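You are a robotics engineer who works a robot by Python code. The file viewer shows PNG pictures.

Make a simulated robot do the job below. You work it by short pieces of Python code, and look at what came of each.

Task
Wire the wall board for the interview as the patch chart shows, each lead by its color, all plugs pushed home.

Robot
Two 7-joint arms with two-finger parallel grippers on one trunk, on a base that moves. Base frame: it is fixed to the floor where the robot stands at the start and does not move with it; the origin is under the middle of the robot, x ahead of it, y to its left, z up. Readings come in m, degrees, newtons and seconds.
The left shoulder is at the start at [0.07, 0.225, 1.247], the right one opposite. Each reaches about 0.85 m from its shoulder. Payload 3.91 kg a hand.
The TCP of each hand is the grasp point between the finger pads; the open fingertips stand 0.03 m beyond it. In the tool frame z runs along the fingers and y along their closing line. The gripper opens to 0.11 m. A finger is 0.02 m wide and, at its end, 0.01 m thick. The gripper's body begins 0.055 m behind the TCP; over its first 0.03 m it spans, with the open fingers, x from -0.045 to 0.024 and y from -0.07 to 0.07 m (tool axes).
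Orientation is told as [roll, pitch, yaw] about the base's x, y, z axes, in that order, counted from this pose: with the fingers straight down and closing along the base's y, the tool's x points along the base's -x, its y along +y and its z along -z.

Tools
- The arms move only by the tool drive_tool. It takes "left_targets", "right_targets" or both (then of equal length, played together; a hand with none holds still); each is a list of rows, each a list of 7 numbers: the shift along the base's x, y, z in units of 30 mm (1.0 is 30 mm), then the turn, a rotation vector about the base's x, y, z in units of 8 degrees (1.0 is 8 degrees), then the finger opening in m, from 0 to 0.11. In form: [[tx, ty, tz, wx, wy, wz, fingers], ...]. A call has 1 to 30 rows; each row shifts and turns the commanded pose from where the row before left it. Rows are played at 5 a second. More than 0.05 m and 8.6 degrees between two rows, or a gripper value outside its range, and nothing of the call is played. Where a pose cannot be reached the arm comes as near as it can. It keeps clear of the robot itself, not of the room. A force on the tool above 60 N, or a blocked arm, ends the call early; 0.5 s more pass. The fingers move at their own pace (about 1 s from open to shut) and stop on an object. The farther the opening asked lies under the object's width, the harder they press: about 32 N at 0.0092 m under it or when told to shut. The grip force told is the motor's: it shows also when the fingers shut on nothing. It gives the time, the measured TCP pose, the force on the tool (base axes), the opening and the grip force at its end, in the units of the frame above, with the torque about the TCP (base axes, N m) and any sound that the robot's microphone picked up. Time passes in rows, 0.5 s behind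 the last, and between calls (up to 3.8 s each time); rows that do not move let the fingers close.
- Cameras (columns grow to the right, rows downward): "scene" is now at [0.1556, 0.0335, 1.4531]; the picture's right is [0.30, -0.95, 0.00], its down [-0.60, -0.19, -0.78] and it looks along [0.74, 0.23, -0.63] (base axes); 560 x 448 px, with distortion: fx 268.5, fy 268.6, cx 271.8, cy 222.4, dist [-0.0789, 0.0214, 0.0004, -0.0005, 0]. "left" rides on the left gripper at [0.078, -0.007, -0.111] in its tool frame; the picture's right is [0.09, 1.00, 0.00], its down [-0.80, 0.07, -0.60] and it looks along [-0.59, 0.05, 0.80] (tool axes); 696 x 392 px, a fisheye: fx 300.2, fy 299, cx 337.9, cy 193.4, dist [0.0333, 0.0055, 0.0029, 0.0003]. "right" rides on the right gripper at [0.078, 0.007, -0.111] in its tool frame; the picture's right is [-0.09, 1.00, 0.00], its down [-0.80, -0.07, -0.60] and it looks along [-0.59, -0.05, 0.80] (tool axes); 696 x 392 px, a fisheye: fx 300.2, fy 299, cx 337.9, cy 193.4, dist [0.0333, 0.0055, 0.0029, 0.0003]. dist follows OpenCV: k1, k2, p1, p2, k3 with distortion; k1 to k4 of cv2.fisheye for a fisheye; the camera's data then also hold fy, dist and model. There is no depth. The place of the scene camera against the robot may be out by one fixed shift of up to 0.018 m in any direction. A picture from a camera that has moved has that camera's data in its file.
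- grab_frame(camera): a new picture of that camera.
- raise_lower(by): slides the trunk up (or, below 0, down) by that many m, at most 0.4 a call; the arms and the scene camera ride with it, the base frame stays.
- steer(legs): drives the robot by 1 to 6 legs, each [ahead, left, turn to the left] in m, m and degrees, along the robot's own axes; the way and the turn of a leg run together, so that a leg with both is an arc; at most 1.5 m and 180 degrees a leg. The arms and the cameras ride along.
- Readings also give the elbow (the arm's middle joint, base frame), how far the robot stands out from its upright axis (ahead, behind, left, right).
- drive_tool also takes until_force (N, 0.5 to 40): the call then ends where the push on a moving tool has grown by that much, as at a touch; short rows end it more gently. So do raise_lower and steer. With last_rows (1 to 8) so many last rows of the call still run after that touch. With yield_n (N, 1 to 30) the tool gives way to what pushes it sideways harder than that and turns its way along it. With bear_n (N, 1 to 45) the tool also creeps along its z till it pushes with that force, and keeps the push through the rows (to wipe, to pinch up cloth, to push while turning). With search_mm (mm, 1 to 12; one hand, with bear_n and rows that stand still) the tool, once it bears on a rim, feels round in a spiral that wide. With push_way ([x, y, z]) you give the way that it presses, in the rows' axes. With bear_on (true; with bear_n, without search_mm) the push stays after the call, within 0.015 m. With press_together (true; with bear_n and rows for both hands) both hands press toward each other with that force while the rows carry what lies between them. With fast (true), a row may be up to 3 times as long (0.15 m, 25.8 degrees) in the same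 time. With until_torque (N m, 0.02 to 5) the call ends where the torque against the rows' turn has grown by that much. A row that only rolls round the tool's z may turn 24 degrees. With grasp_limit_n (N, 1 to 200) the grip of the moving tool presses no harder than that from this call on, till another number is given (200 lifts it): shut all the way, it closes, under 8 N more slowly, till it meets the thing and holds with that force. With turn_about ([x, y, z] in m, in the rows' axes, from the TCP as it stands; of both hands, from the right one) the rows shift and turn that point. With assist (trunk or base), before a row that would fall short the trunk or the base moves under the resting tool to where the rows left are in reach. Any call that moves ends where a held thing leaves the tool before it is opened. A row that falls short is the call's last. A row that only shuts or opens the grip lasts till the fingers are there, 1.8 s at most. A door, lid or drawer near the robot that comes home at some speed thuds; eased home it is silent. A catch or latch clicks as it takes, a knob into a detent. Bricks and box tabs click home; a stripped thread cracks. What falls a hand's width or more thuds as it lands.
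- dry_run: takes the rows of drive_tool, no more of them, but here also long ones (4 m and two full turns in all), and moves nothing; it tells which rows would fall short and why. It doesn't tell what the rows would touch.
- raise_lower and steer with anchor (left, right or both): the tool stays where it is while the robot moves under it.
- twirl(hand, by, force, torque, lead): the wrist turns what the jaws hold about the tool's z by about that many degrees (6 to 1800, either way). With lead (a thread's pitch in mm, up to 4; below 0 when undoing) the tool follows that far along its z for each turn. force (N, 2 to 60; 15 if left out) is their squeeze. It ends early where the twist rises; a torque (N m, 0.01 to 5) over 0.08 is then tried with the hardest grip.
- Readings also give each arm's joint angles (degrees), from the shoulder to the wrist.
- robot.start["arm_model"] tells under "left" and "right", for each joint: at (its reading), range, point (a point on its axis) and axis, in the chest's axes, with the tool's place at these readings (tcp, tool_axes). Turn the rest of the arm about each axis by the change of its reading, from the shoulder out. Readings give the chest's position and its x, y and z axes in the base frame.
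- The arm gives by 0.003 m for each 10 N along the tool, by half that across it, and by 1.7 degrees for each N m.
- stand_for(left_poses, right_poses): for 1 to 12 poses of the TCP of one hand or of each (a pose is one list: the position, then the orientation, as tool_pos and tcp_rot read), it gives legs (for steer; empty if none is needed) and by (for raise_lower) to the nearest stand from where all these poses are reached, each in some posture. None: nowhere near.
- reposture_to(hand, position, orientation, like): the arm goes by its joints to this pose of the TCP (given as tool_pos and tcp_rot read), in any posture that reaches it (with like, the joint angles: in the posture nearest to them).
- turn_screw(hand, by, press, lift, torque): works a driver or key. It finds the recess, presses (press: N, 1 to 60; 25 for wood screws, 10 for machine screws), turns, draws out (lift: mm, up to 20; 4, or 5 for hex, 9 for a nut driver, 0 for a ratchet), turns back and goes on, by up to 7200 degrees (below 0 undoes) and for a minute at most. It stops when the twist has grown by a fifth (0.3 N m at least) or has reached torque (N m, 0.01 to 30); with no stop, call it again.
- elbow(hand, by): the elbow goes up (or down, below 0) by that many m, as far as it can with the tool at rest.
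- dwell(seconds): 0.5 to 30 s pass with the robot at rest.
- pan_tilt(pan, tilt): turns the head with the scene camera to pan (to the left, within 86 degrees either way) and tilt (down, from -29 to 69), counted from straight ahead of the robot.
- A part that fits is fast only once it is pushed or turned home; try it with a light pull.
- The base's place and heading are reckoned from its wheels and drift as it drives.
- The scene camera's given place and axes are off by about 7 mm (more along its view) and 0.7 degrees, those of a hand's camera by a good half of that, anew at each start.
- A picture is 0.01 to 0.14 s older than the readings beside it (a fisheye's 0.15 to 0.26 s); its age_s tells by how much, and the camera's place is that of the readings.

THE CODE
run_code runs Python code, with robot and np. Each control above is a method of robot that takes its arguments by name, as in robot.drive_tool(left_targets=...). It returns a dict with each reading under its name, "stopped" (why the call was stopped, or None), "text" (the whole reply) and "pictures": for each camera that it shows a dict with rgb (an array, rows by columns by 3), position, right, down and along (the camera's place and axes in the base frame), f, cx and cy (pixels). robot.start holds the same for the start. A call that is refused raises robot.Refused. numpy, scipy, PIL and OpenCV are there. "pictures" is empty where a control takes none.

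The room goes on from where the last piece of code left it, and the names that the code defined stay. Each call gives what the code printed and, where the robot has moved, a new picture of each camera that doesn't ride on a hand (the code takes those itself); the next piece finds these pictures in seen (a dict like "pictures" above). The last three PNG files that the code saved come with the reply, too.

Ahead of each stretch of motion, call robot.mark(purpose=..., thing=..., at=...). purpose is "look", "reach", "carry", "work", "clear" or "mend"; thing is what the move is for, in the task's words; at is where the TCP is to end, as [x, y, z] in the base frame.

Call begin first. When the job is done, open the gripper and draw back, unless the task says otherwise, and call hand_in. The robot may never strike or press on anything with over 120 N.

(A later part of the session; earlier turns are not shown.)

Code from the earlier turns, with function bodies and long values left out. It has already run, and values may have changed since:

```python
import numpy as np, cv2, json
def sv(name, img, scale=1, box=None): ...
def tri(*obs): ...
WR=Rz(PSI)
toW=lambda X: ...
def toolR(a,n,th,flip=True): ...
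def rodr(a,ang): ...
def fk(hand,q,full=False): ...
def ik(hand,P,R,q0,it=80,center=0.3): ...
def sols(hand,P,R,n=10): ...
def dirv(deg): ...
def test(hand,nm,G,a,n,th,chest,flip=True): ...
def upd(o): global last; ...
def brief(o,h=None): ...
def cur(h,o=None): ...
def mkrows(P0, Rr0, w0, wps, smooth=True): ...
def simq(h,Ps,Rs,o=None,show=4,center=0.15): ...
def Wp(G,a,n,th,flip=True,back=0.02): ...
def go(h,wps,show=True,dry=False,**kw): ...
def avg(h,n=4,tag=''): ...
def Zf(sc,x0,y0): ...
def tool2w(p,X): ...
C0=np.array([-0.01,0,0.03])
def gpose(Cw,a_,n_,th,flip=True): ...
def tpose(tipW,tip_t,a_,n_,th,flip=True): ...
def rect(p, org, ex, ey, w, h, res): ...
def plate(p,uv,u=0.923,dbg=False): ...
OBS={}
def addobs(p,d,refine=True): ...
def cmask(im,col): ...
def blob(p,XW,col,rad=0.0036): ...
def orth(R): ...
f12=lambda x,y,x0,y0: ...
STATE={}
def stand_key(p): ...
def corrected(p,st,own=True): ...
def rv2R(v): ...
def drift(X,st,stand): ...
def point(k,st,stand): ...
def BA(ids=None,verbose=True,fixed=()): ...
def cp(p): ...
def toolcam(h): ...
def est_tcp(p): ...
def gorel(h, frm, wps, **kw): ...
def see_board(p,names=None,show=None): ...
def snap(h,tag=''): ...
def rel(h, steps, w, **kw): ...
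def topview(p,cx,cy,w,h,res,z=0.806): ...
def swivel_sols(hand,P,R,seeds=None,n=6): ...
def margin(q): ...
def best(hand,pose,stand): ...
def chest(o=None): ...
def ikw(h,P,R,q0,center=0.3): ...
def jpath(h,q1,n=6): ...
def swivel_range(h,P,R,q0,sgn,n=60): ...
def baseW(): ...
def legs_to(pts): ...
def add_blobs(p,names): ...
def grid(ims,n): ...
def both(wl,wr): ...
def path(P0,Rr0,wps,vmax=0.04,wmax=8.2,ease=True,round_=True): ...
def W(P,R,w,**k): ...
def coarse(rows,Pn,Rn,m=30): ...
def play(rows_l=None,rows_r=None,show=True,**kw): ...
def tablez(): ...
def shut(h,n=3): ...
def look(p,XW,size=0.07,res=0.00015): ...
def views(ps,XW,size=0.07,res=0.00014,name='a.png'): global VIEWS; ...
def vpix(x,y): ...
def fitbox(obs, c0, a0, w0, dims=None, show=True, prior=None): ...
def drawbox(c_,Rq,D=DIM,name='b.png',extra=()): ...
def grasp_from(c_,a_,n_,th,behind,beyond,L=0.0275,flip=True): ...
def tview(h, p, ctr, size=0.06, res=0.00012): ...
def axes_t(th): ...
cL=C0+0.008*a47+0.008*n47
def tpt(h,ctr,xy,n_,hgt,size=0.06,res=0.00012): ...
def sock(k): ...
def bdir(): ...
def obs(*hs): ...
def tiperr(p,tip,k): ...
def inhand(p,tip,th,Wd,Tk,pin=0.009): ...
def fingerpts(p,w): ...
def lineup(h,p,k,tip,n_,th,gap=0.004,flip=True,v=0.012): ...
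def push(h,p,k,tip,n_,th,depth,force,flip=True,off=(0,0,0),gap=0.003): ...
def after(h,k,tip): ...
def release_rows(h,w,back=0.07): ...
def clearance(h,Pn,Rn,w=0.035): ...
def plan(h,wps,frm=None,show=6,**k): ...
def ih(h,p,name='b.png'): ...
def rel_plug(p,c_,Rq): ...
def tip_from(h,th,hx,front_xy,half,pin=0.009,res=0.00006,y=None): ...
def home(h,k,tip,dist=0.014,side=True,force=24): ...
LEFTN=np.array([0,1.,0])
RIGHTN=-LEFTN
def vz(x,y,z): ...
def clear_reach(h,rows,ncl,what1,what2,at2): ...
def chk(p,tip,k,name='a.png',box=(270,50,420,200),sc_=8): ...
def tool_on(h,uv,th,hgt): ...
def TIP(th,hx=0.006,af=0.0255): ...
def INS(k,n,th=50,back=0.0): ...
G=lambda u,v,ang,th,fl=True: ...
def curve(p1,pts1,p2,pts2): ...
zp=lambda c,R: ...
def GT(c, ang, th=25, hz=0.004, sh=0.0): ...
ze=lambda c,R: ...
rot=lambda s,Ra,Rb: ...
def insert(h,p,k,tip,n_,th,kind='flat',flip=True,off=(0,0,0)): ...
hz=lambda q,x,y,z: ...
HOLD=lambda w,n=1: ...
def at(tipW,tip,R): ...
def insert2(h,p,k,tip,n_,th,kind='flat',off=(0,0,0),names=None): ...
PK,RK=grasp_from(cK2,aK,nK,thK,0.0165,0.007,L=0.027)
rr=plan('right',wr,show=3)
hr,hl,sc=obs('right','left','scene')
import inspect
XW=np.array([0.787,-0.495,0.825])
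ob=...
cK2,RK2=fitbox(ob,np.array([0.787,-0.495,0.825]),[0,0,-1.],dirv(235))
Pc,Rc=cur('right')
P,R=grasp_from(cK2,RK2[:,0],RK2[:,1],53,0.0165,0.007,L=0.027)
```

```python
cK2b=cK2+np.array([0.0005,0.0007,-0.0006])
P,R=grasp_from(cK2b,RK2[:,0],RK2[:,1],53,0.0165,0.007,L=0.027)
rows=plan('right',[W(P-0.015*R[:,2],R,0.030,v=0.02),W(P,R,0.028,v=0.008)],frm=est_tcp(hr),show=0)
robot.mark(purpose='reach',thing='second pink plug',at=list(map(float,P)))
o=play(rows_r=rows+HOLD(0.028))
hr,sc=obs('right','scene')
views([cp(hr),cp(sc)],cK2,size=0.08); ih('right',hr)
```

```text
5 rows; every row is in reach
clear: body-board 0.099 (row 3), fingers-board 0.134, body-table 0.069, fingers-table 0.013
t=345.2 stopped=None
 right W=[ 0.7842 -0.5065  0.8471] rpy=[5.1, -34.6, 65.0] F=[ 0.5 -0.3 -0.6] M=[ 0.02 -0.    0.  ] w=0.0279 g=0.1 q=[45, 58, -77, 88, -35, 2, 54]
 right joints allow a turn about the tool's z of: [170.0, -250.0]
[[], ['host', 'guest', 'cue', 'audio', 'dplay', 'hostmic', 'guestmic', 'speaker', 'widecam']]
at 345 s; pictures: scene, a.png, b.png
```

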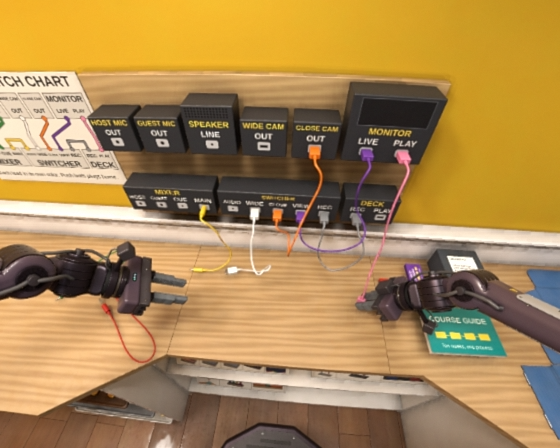

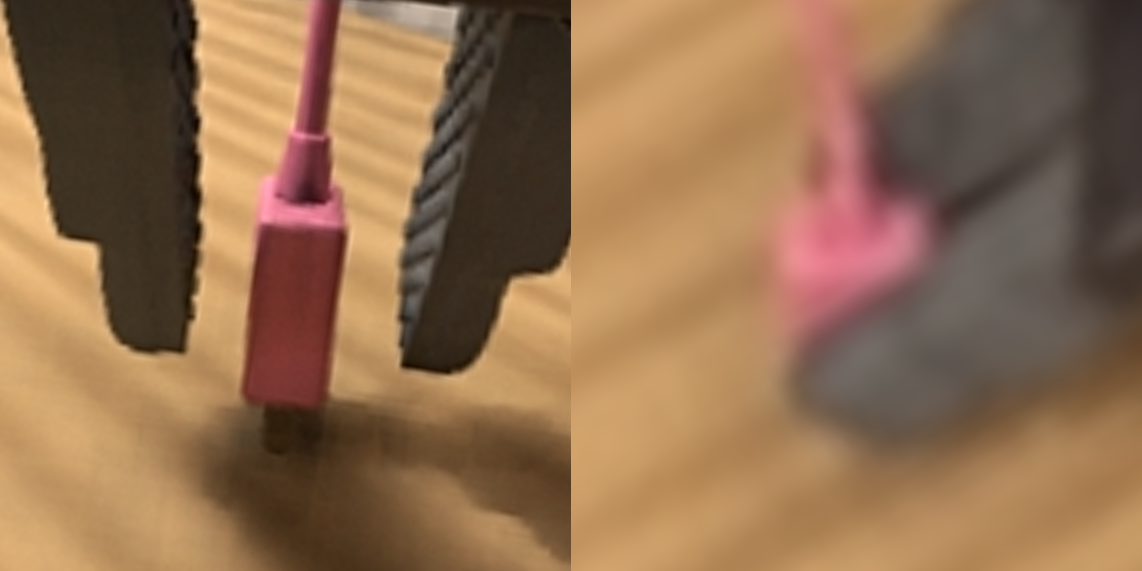

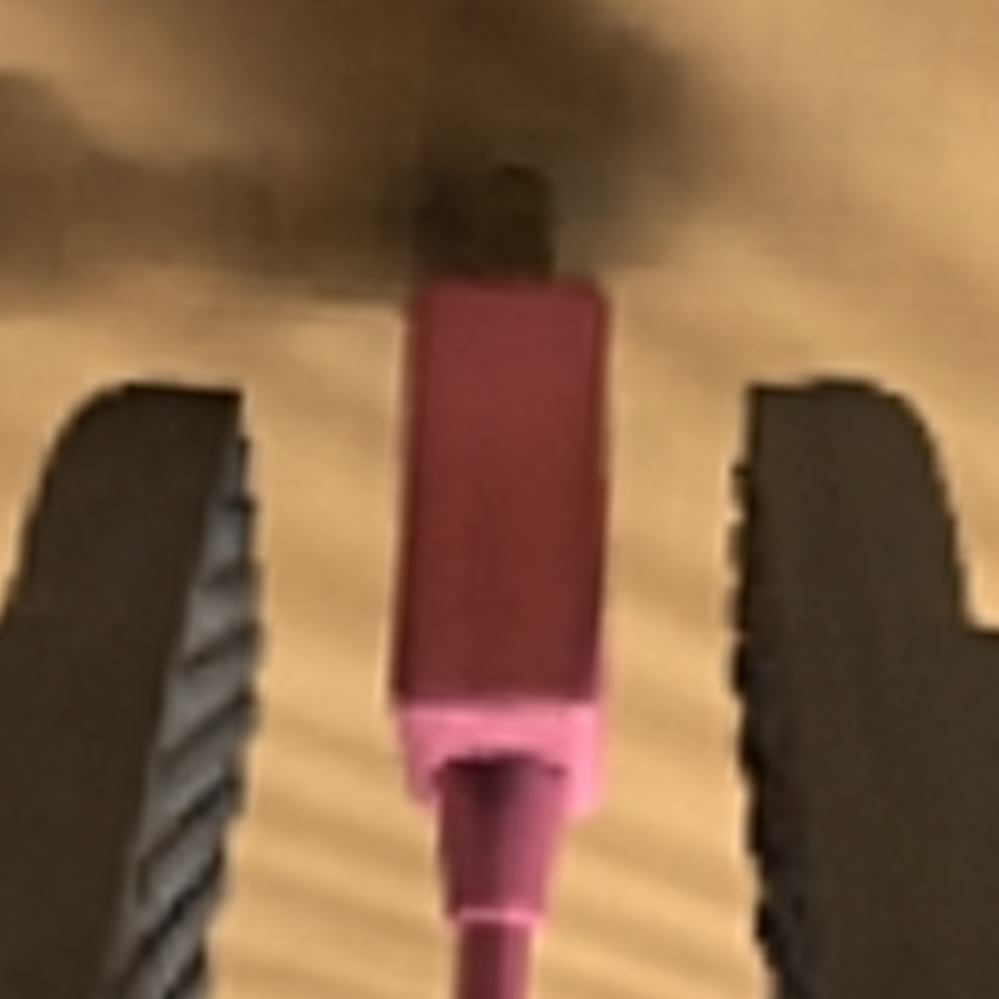

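```python
o=shut('right')
hr,sc=obs('right','scene')
views([cp(hr),cp(sc)],cK2,size=0.08); ih('right',hr)
```

```text
t=346.6 stopped=None
 right W=[ 0.7841 -0.5063  0.8474] rpy=[5.2, -34.6, 65.0] F=[-0.6  1.4 -0.9] M=[-0.01  0.    0.01] w=0.0110 g=32.3 q=[45, 58, -77, 88, -35, 2, 54]
 right joints allow a turn about the tool's z of: [170.0, -250.0]
[[], ['host', 'guest', 'cue', 'audio', 'dplay', 'hostmic', 'guestmic', 'speaker', 'widecam']]
at 347 s; pictures: scene, a.png, b.png
```

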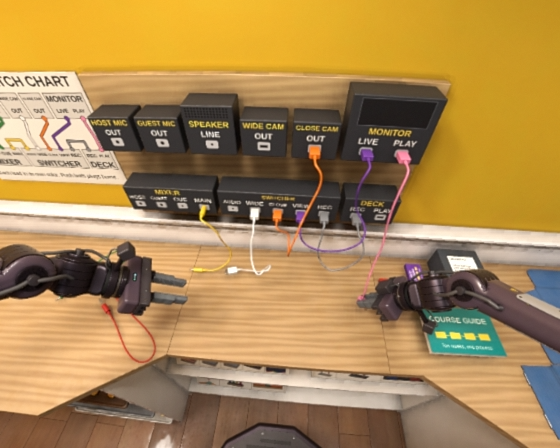

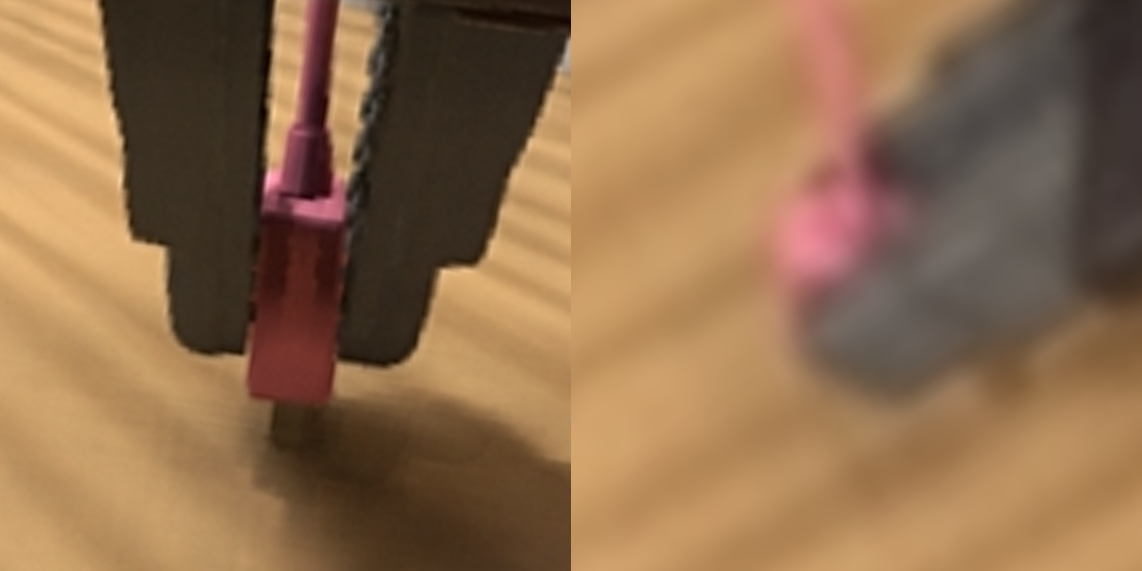

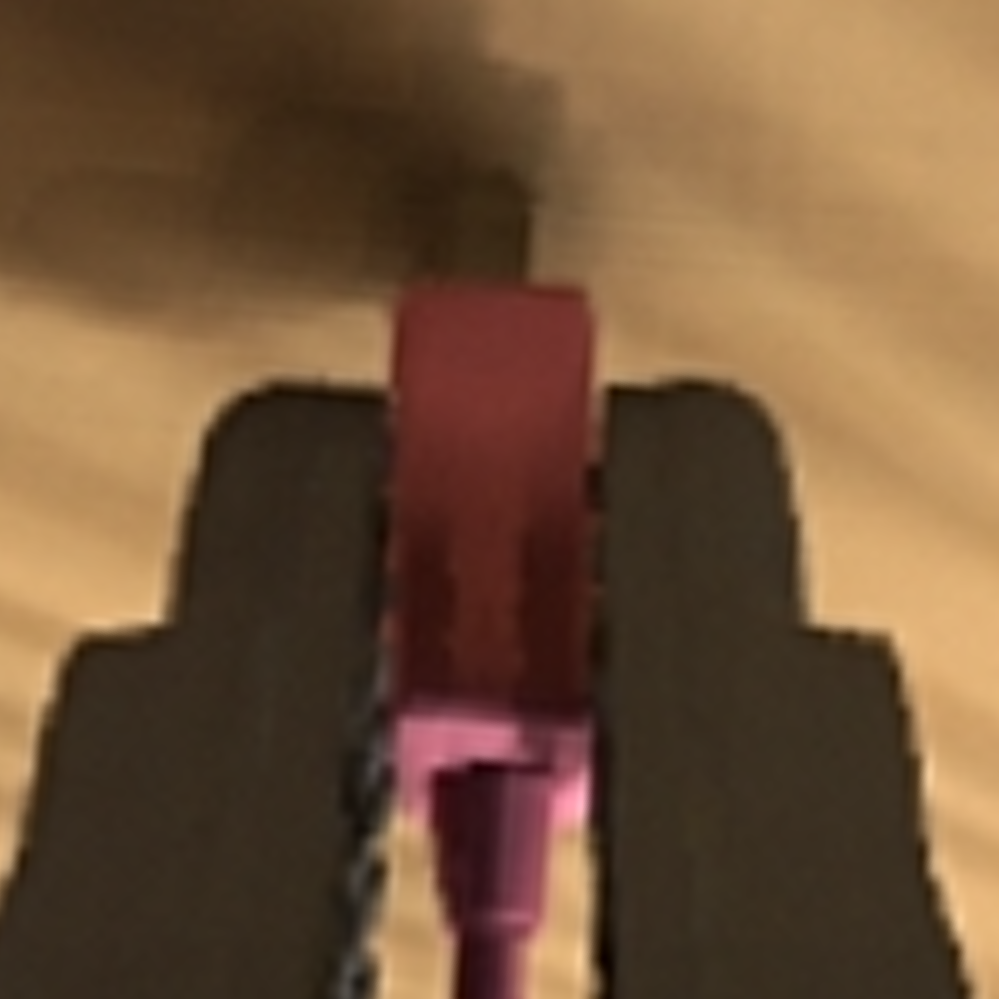

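```python
th,hx=rel_plug(hr,cK2,RK2)
a_,n_=axes_t(53)
for hx_ in (0.004,0.0055,0.007,0.0085,0.010):
    X1=tpt('right',cL,(494,287),n_,hx_+0.0097,0.06,0.00006); X2=tpt('right',cL,(494,713),n_,hx_+0.0097,0.06,0.00006)
    print(hx_,(X1-C0)@a_,(X1-X2)@a_)
tipK=tip_from('right',53,0.0075,(494,287),0.0097)
print(tipK, RIGHTN, LEFTN)
aW=bdir(); k='dplay'
P1,R1=tpose(sock(k)-0.018*aW,tipK,aW,RIGHTN,53); print(toW(P1),(WR.T@R1).round(2))
Pc,Rc=cur('right'); tipW=toW(Pc+Rc@tipK); print(tipW, sock('mplay'), sock(k))
print(best('right',(P1,R1),(0.284,-0.289,0,1.325)))
```

```text
theta 53.008410507051224 a_y -0.005336859178634651 centre a,n,y 0.003607426587177774 0.008290819785212915 0.0013729147843130796
0.004 0.01892504424188098 0.027385727925587067
0.0055 0.018065483981668393 0.027099512201047046
0.007 0.01720592372145583 0.026813296476507105
0.0085 0.016346363461243258 0.026527080751967122
0.01 0.01548680320103068 0.02624086502742711
front a 0.016919403634718295 y -0.00021297089498291746
[ 0.0116 -0.0002  0.0462] [-0. -1. -0.] [0. 1. 0.]
[ 0.847  -0.5218  1.0345] [[ 0.61  0.    0.79]
 [-0.79  0.    0.61]
 [ 0.   -1.    0.  ]]
[ 0.7913 -0.4908  0.8029] [ 0.9083 -0.4925  1.2149] [ 0.9087 -0.5028  1.0347]
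(47, [21, 65, -59, 97, 23, 19, -29])
at 347 s; pictures: none, as the robot has not moved
```

```python
tipK=tip_from('right',53,0.0072,(494,287),0.0097)
P1,R1=tpose(sock(k)-0.018*aW,tipK,aW,RIGHTN,53)
Pe,Re=est_tcp(hr)
wps=[W(*at([0.795,-0.495,0.85],tipK,rot(0.1,Re,R1)),0,v=0.025),W(*at([0.82,-0.505,0.96],tipK,rot(0.65,Re,R1)),0),W(*at(sock(k)-0.045*aW-[0,0,0.004],tipK,R1),0),W(P1,R1,0,v=0.014)]
rows=plan('right',wps,frm=(Pe,Re),show=5)
```

```text
front a 0.01709131568676082 y -0.00022181969015022413
15 rows; every row is in reach
clear: body-board 0.077 (row 15), fingers-board 0.029, body-table 0.069, fingers-table 0.014
0 [ 43  57 -74  87 -37   2  53] 0.0 elb [ 0.48 -0.76  1.19]
5 [ 28  72 -64 110 -12  -9  26] 0.0 elb [ 0.42 -0.79  1.23]
10 [ 15  75 -61 111  20   3 -12] 0.0 elb [ 0.39 -0.8   1.23]
15 [ 17  65 -55  98  22  19 -30] 0.0 elb [ 0.41 -0.78  1.19]
at 347 s; pictures: scene
```

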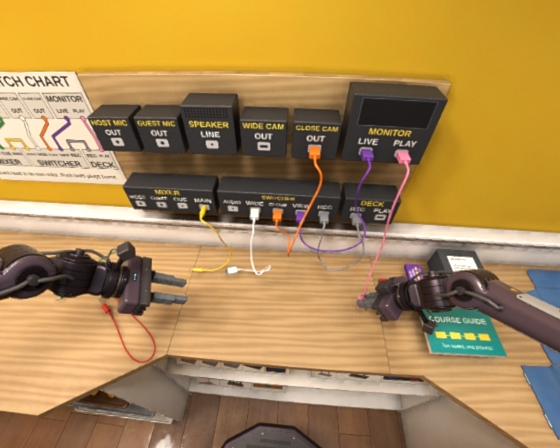

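```python
robot.mark(purpose='carry',thing='second pink plug to DECK PLAY',at=list(map(float,P1)))
o=play(rows_r=rows+HOLD(0.0))
hr,sc=obs('right','scene'); print(tiperr(hr,tipK,k)); chk(hr,tipK,k)
Pe,Re=est_tcp(hr); views([cp(hr),cp(sc)],toW(Pe+Re@tipK)-0.015*aW,size=0.08,name='b.png')
```

```text
t=350.2 stopped=None
 right W=[ 0.8456 -0.5214  1.0326] rpy=[-90.5, -0.1, 140.9] F=[ 0.4 -0.1 -0.5] M=[-0.01  0.01  0.02] w=0.0110 g=31.9 q=[36, 68, -80, 97, 34, 17, -23]
 right joints allow a turn about the tool's z of: [260.0, -150.0]
[[], ['host', 'hostmic', 'guestmic', 'speaker', 'widecam']]
[-0.0188  0.0009 -0.0016]
at 350 s; pictures: scene, a.png, b.png
```

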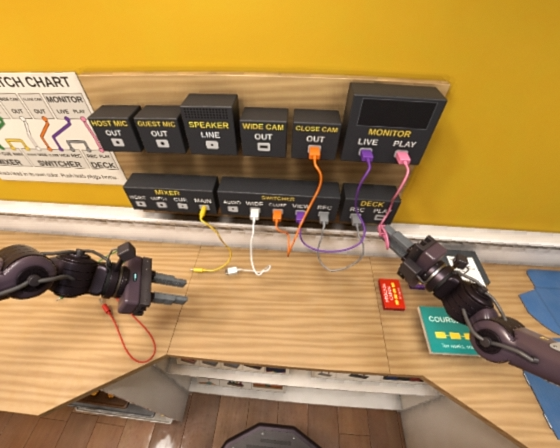

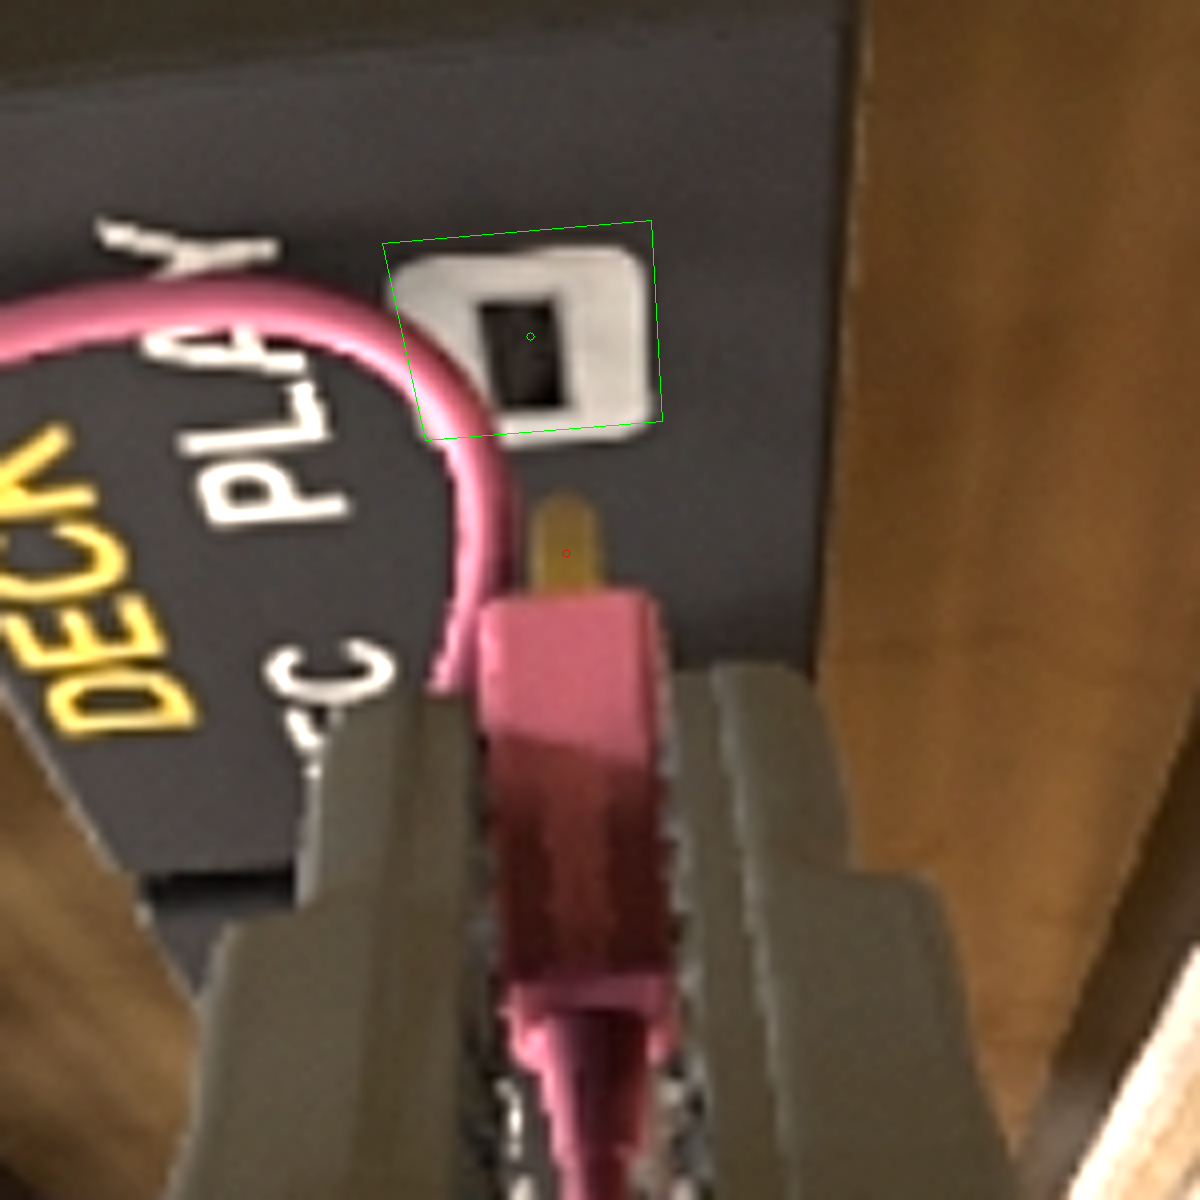

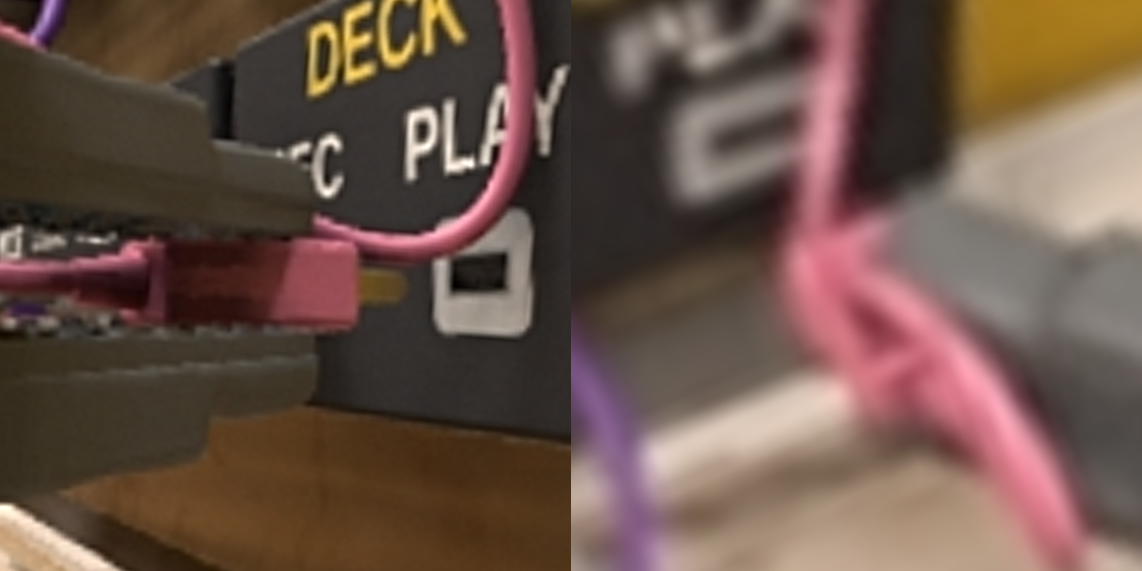

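```python
hl=snap('left')
sv('a.png',hr['rgb'],2)
sv('b.png',sc['rgb'],7,(330,140,460,290))
views([cp(hl),cp(sc)],np.array([0.85,-0.5,1.06]),size=0.3,res=0.0004,name='c.png')
```

```text
at 350 s; pictures: a.png, b.png, c.png
```

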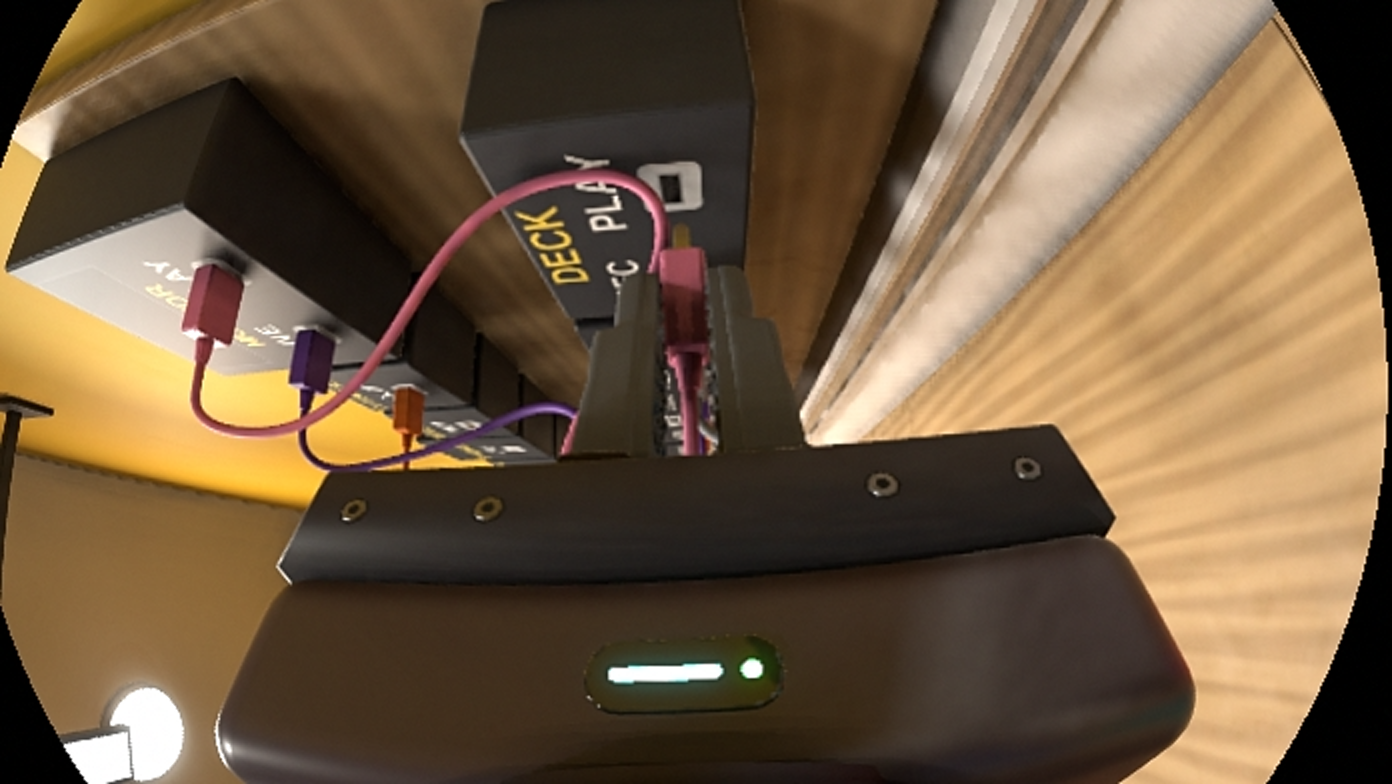

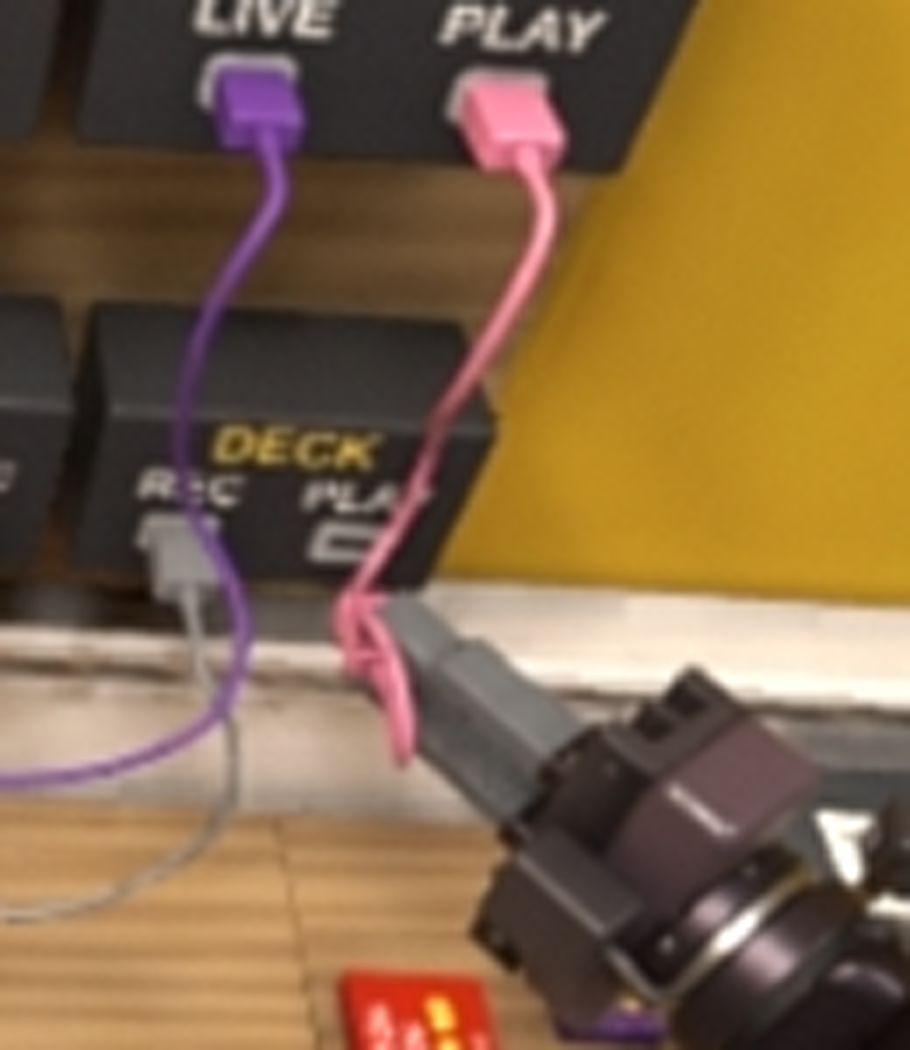

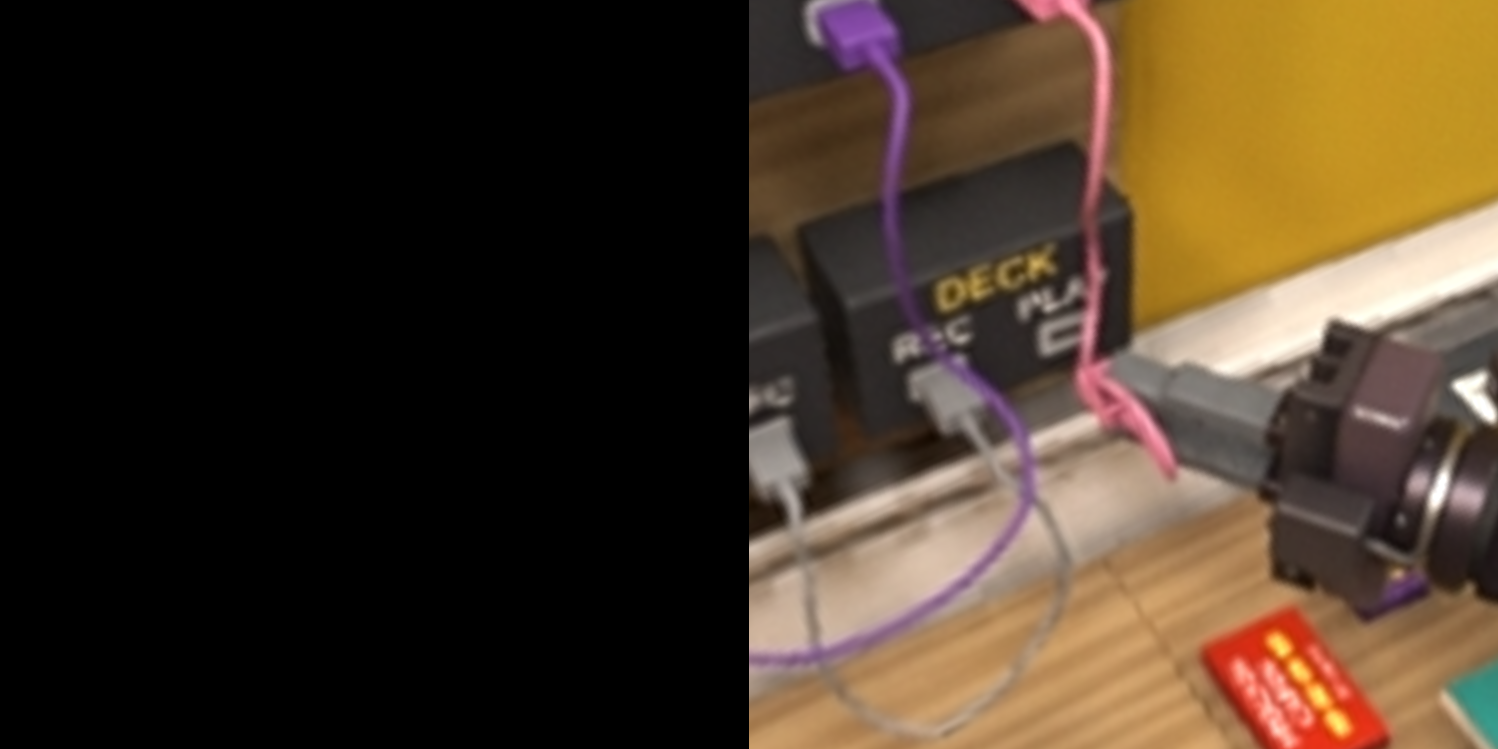

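```python
def addobs(p,k,x,y,box=(270,50),sc_=8):
    OBS.setdefault(p['id'],{})[k]=(np.array([x,y])+.5)/sc_-.5+np.array(box); BA(verbose=False)
s0=sock(k); addobs(hr,k,523.5,354)
print(sock(k)-s0, tiperr(hr,tipK,k), STATE['p_%d'%hr['id']]); chk(hr,tipK,k)
```

```text
[-0.0002  0.0001  0.0001] [-0.0179  0.0004 -0.0021] [ 0.0007 -0.0003 -0.0003 -0.0004  0.0007 -0.0012]
at 350 s; pictures: a.png
```

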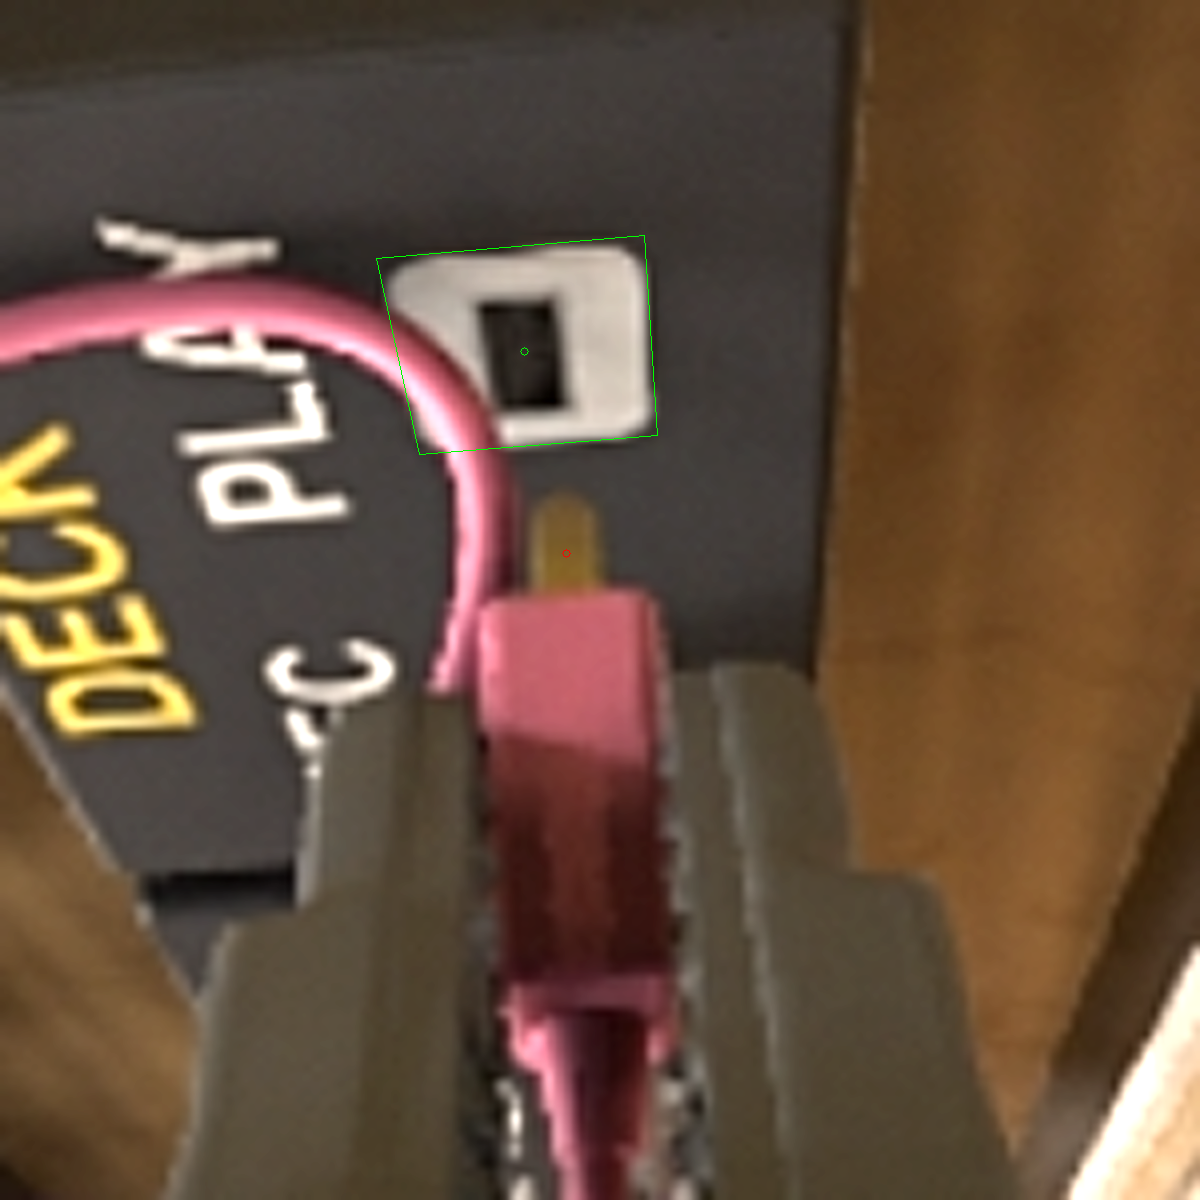

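```python
aW=bdir(); Sx=sock(k)
P1,R=tpose(Sx-0.005*aW,tipK,aW,RIGHTN,53); P2,_=tpose(Sx+0.009*aW,tipK,aW,RIGHTN,53)
robot.mark(purpose='work',thing='pink plug into DECK PLAY',at=list(map(float,P2)))
o=play(rows_r=path(*est_tcp(hr),[W(P1,R,0,v=0.008)])[0])
hr,sc=obs('right','scene'); print(tiperr(hr,tipK,k)); chk(hr,tipK,k)
Pe,Re=est_tcp(hr); views([cp(hr),cp(sc)],toW(Pe+Re@tipK)-0.015*aW,size=0.08,name='b.png')
```

```text
t=351.0 stopped=None
 right W=[ 0.8578 -0.5222  1.0349] rpy=[-89.7, 0.2, 140.9] F=[ 0.1  0.4 -0.4] M=[0. 0. 0.] w=0.0110 g=32.2 q=[38, 68, -80, 96, 31, 17, -23]
 right joints allow a turn about the tool's z of: [260.0, -160.0]
[[], ['host', 'hostmic', 'guestmic', 'speaker', 'widecam']]
[-0.0065  0.      0.0001]
at 351 s; pictures: scene, a.png, b.png
```

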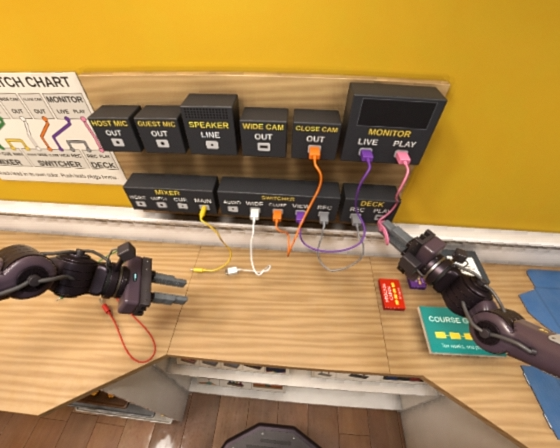

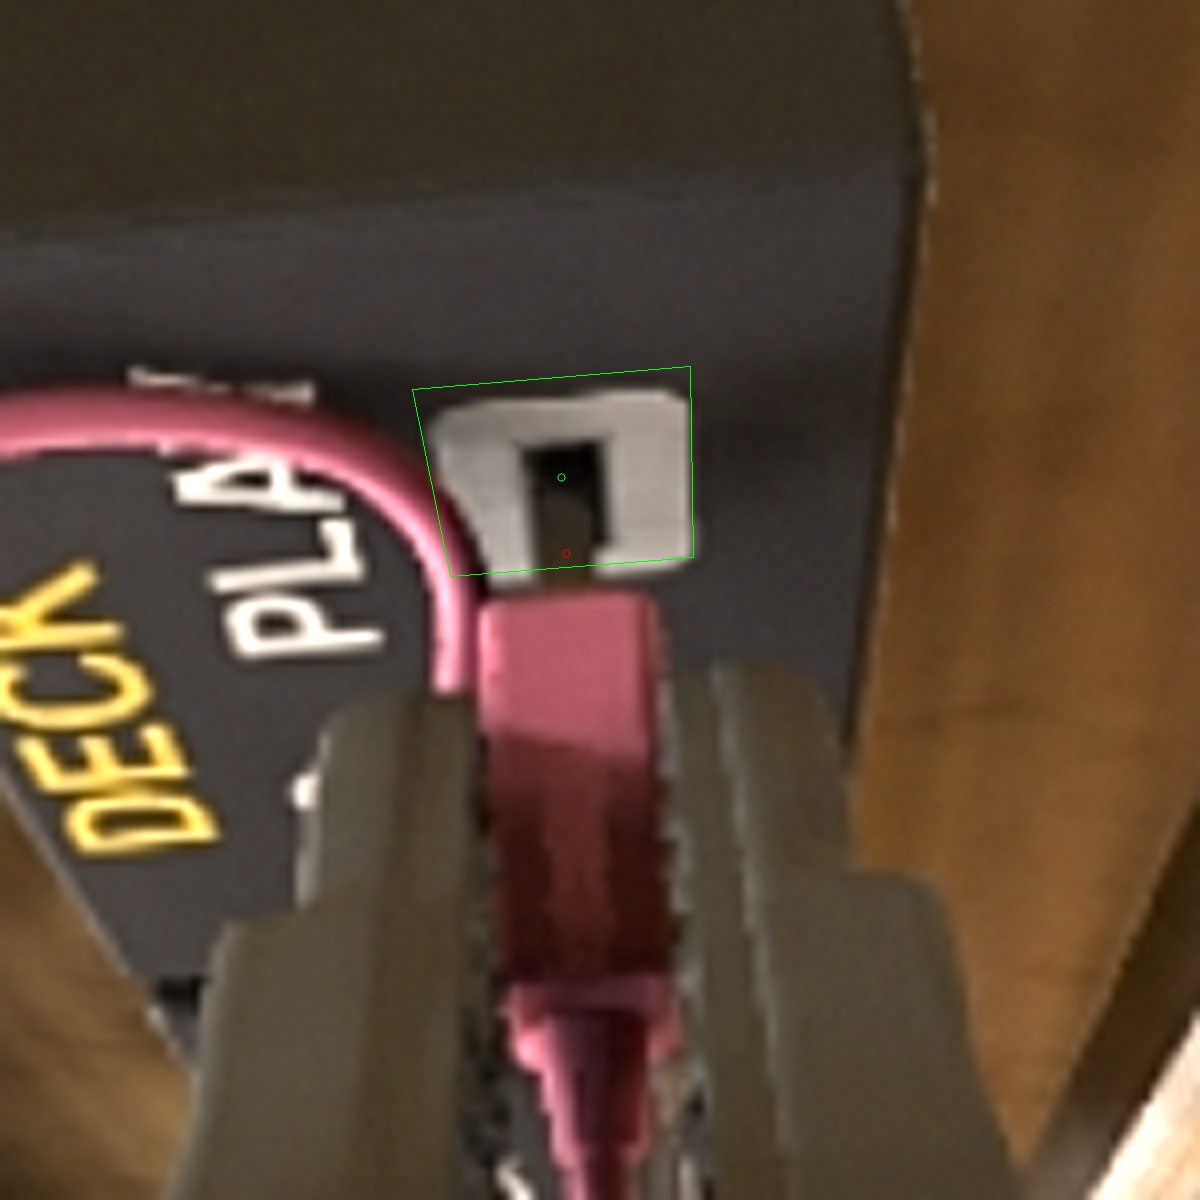

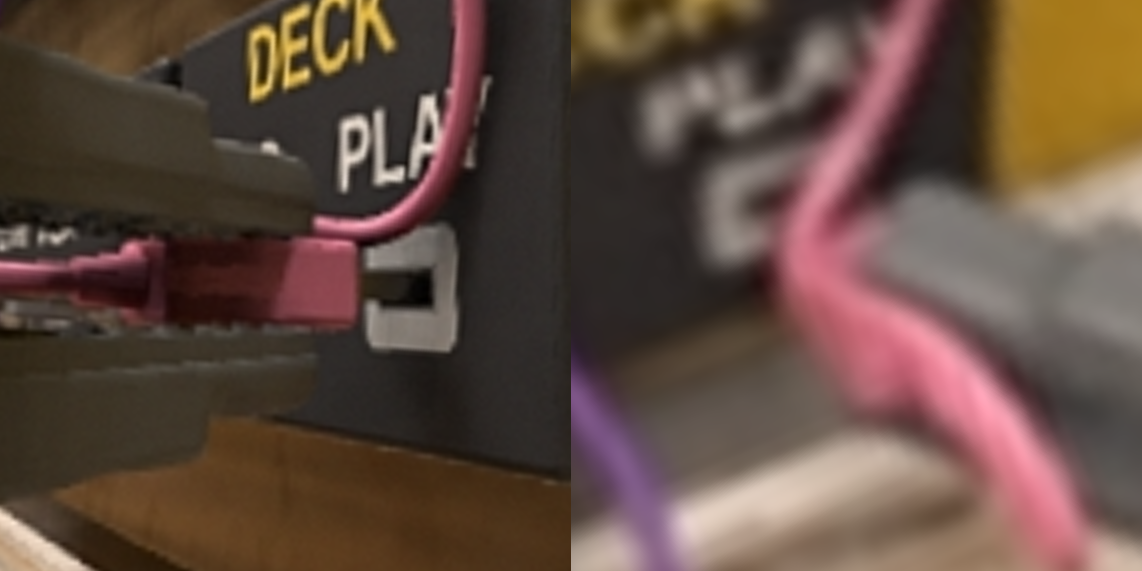

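```python
addobs(hr,k,565,493); e=tiperr(hr,tipK,k); print(e)
def enter(h,k,tip,e,kind='flat'):
    pin,need=dict(flat=(0.009,0.0011),mini=(0.014,0.004),big=(0.03,0.006))[kind]; aW=bdir()
    lat=e-aW*(e@aW); d=pin+0.001-e@aW; n=int(np.ceil(d/0.002))
    o=rel(h,[(-0.8*lat+aW*0.001,1),(aW*(d-0.001),n)],0.0,until_force=6)
    p2=after(h,k,tip); e=tiperr(p2,tip,k)
    if e[0]<need: print('NOT ENTERED'); return p2
    return home(h,k,tip,dist=(pin-e[0])+0.007)
hr=enter('right',k,tipK,e)
```

```text
[-0.0057 -0.0005  0.0002]
t=353.0 stopped=stopped in row 8 (right hand): the force on the tool changed by as much as was asked; the commanded pose now lies on the row's line, as far along as the tool got
 right W=[ 0.867  -0.5208  1.0351] rpy=[-89.6, 0.2, 141.0] F=[-1.8  0.8 -1. ] M=[-0.04  0.03  0.09] w=0.0110 g=32.2 q=[38, 66, -79, 95, 30, 17, -22]
 right joints allow a turn about the tool's z of: [260.0, -160.0] | stopped in row 8 (right hand): the force on the tool changed by as much as was asked; the commanded pose now lies on the row's line, as far along as the tool got
[]
tip err [0.0029 0.0012 0.0002]
t=354.9 stopped=None
 right W=[ 0.8731 -0.5211  1.0358] rpy=[-90.0, 0.1, 141.7] F=[-14.7   2.4   2.4] M=[ 0.03 -0.13  0.28] w=0.0110 g=31.7 q=[39, 65, -79, 92, 29, 18, -22]
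 right joints allow a turn about the tool's z of: [260.0, -160.0] | heard: snap
t=356.0 stopped=None
 right W=[ 0.8729 -0.5207  1.0359] rpy=[-89.8, 0.1, 141.0] F=[ 1.1  0.4 -0.4] M=[-0.01  0.01  0.05] w=0.0110 g=31.8 q=[38, 66, -79, 94, 30, 17, -22]
 right joints allow a turn about the tool's z of: [260.0, -160.0]
[]
tip err [0.0092 0.0015 0.0007]
at 356 s; pictures: scene, a.png
```

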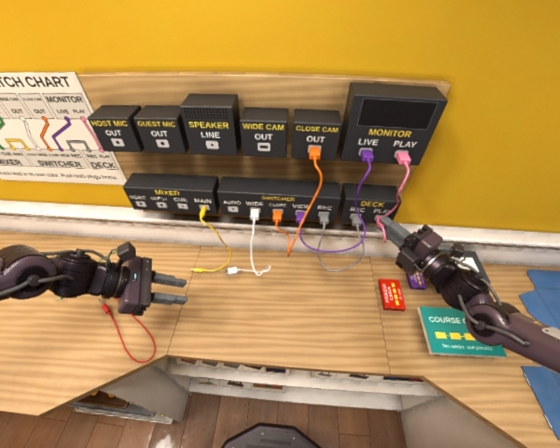

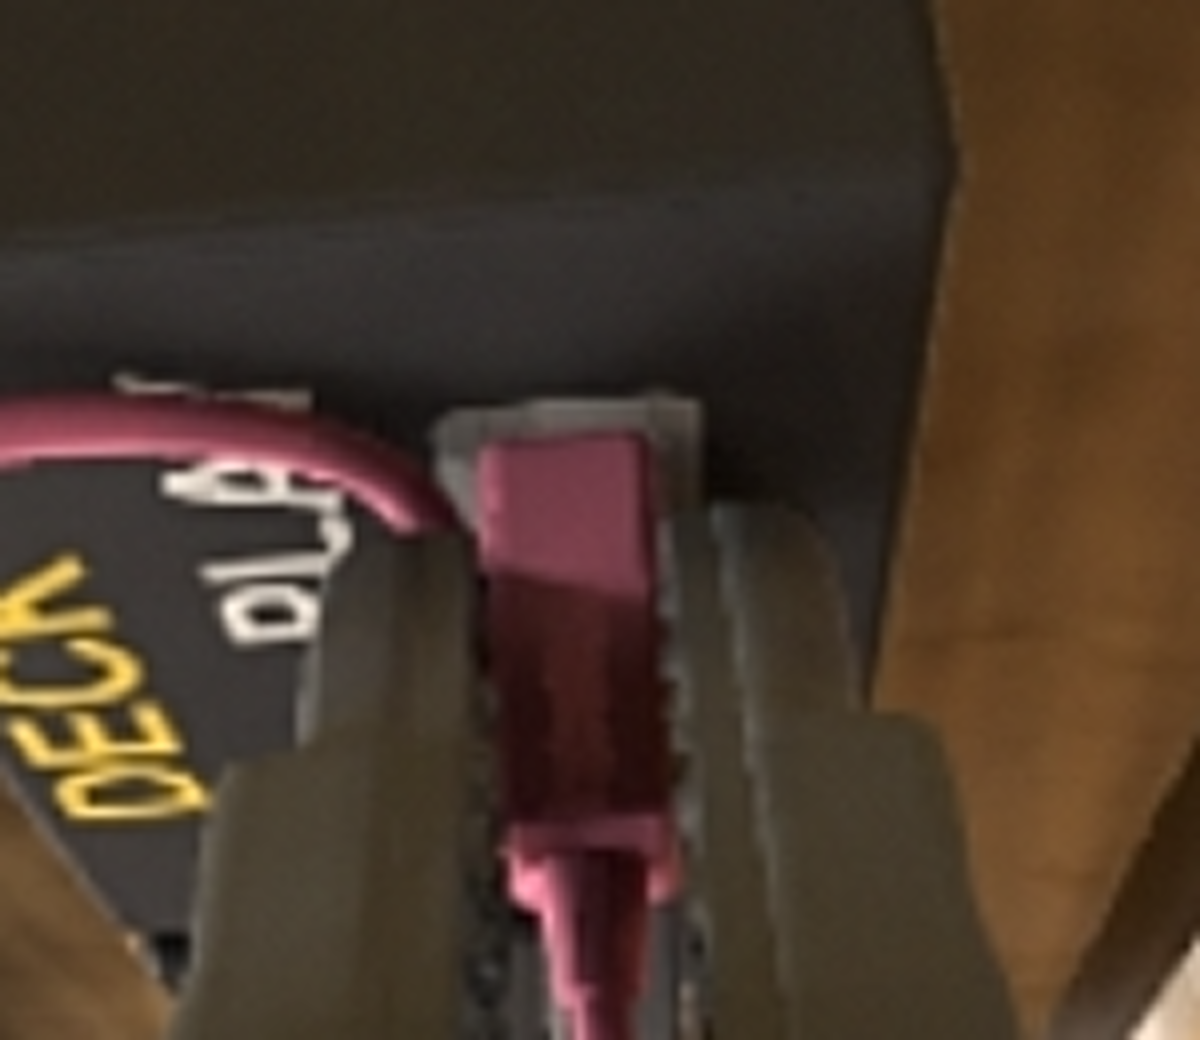

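```python
hl,sc=obs('left','scene')
views([cp(hl),cp(sc)],np.array([0.86,-0.12,0.87]),size=0.34,res=0.0004,name='a.png')
sv('b.png',hl['rgb'],2)
```

```text
[[], ['host', 'audio', 'hostmic', 'guestmic', 'speaker', 'widecam']]
at 356 s; pictures: a.png, b.png
```

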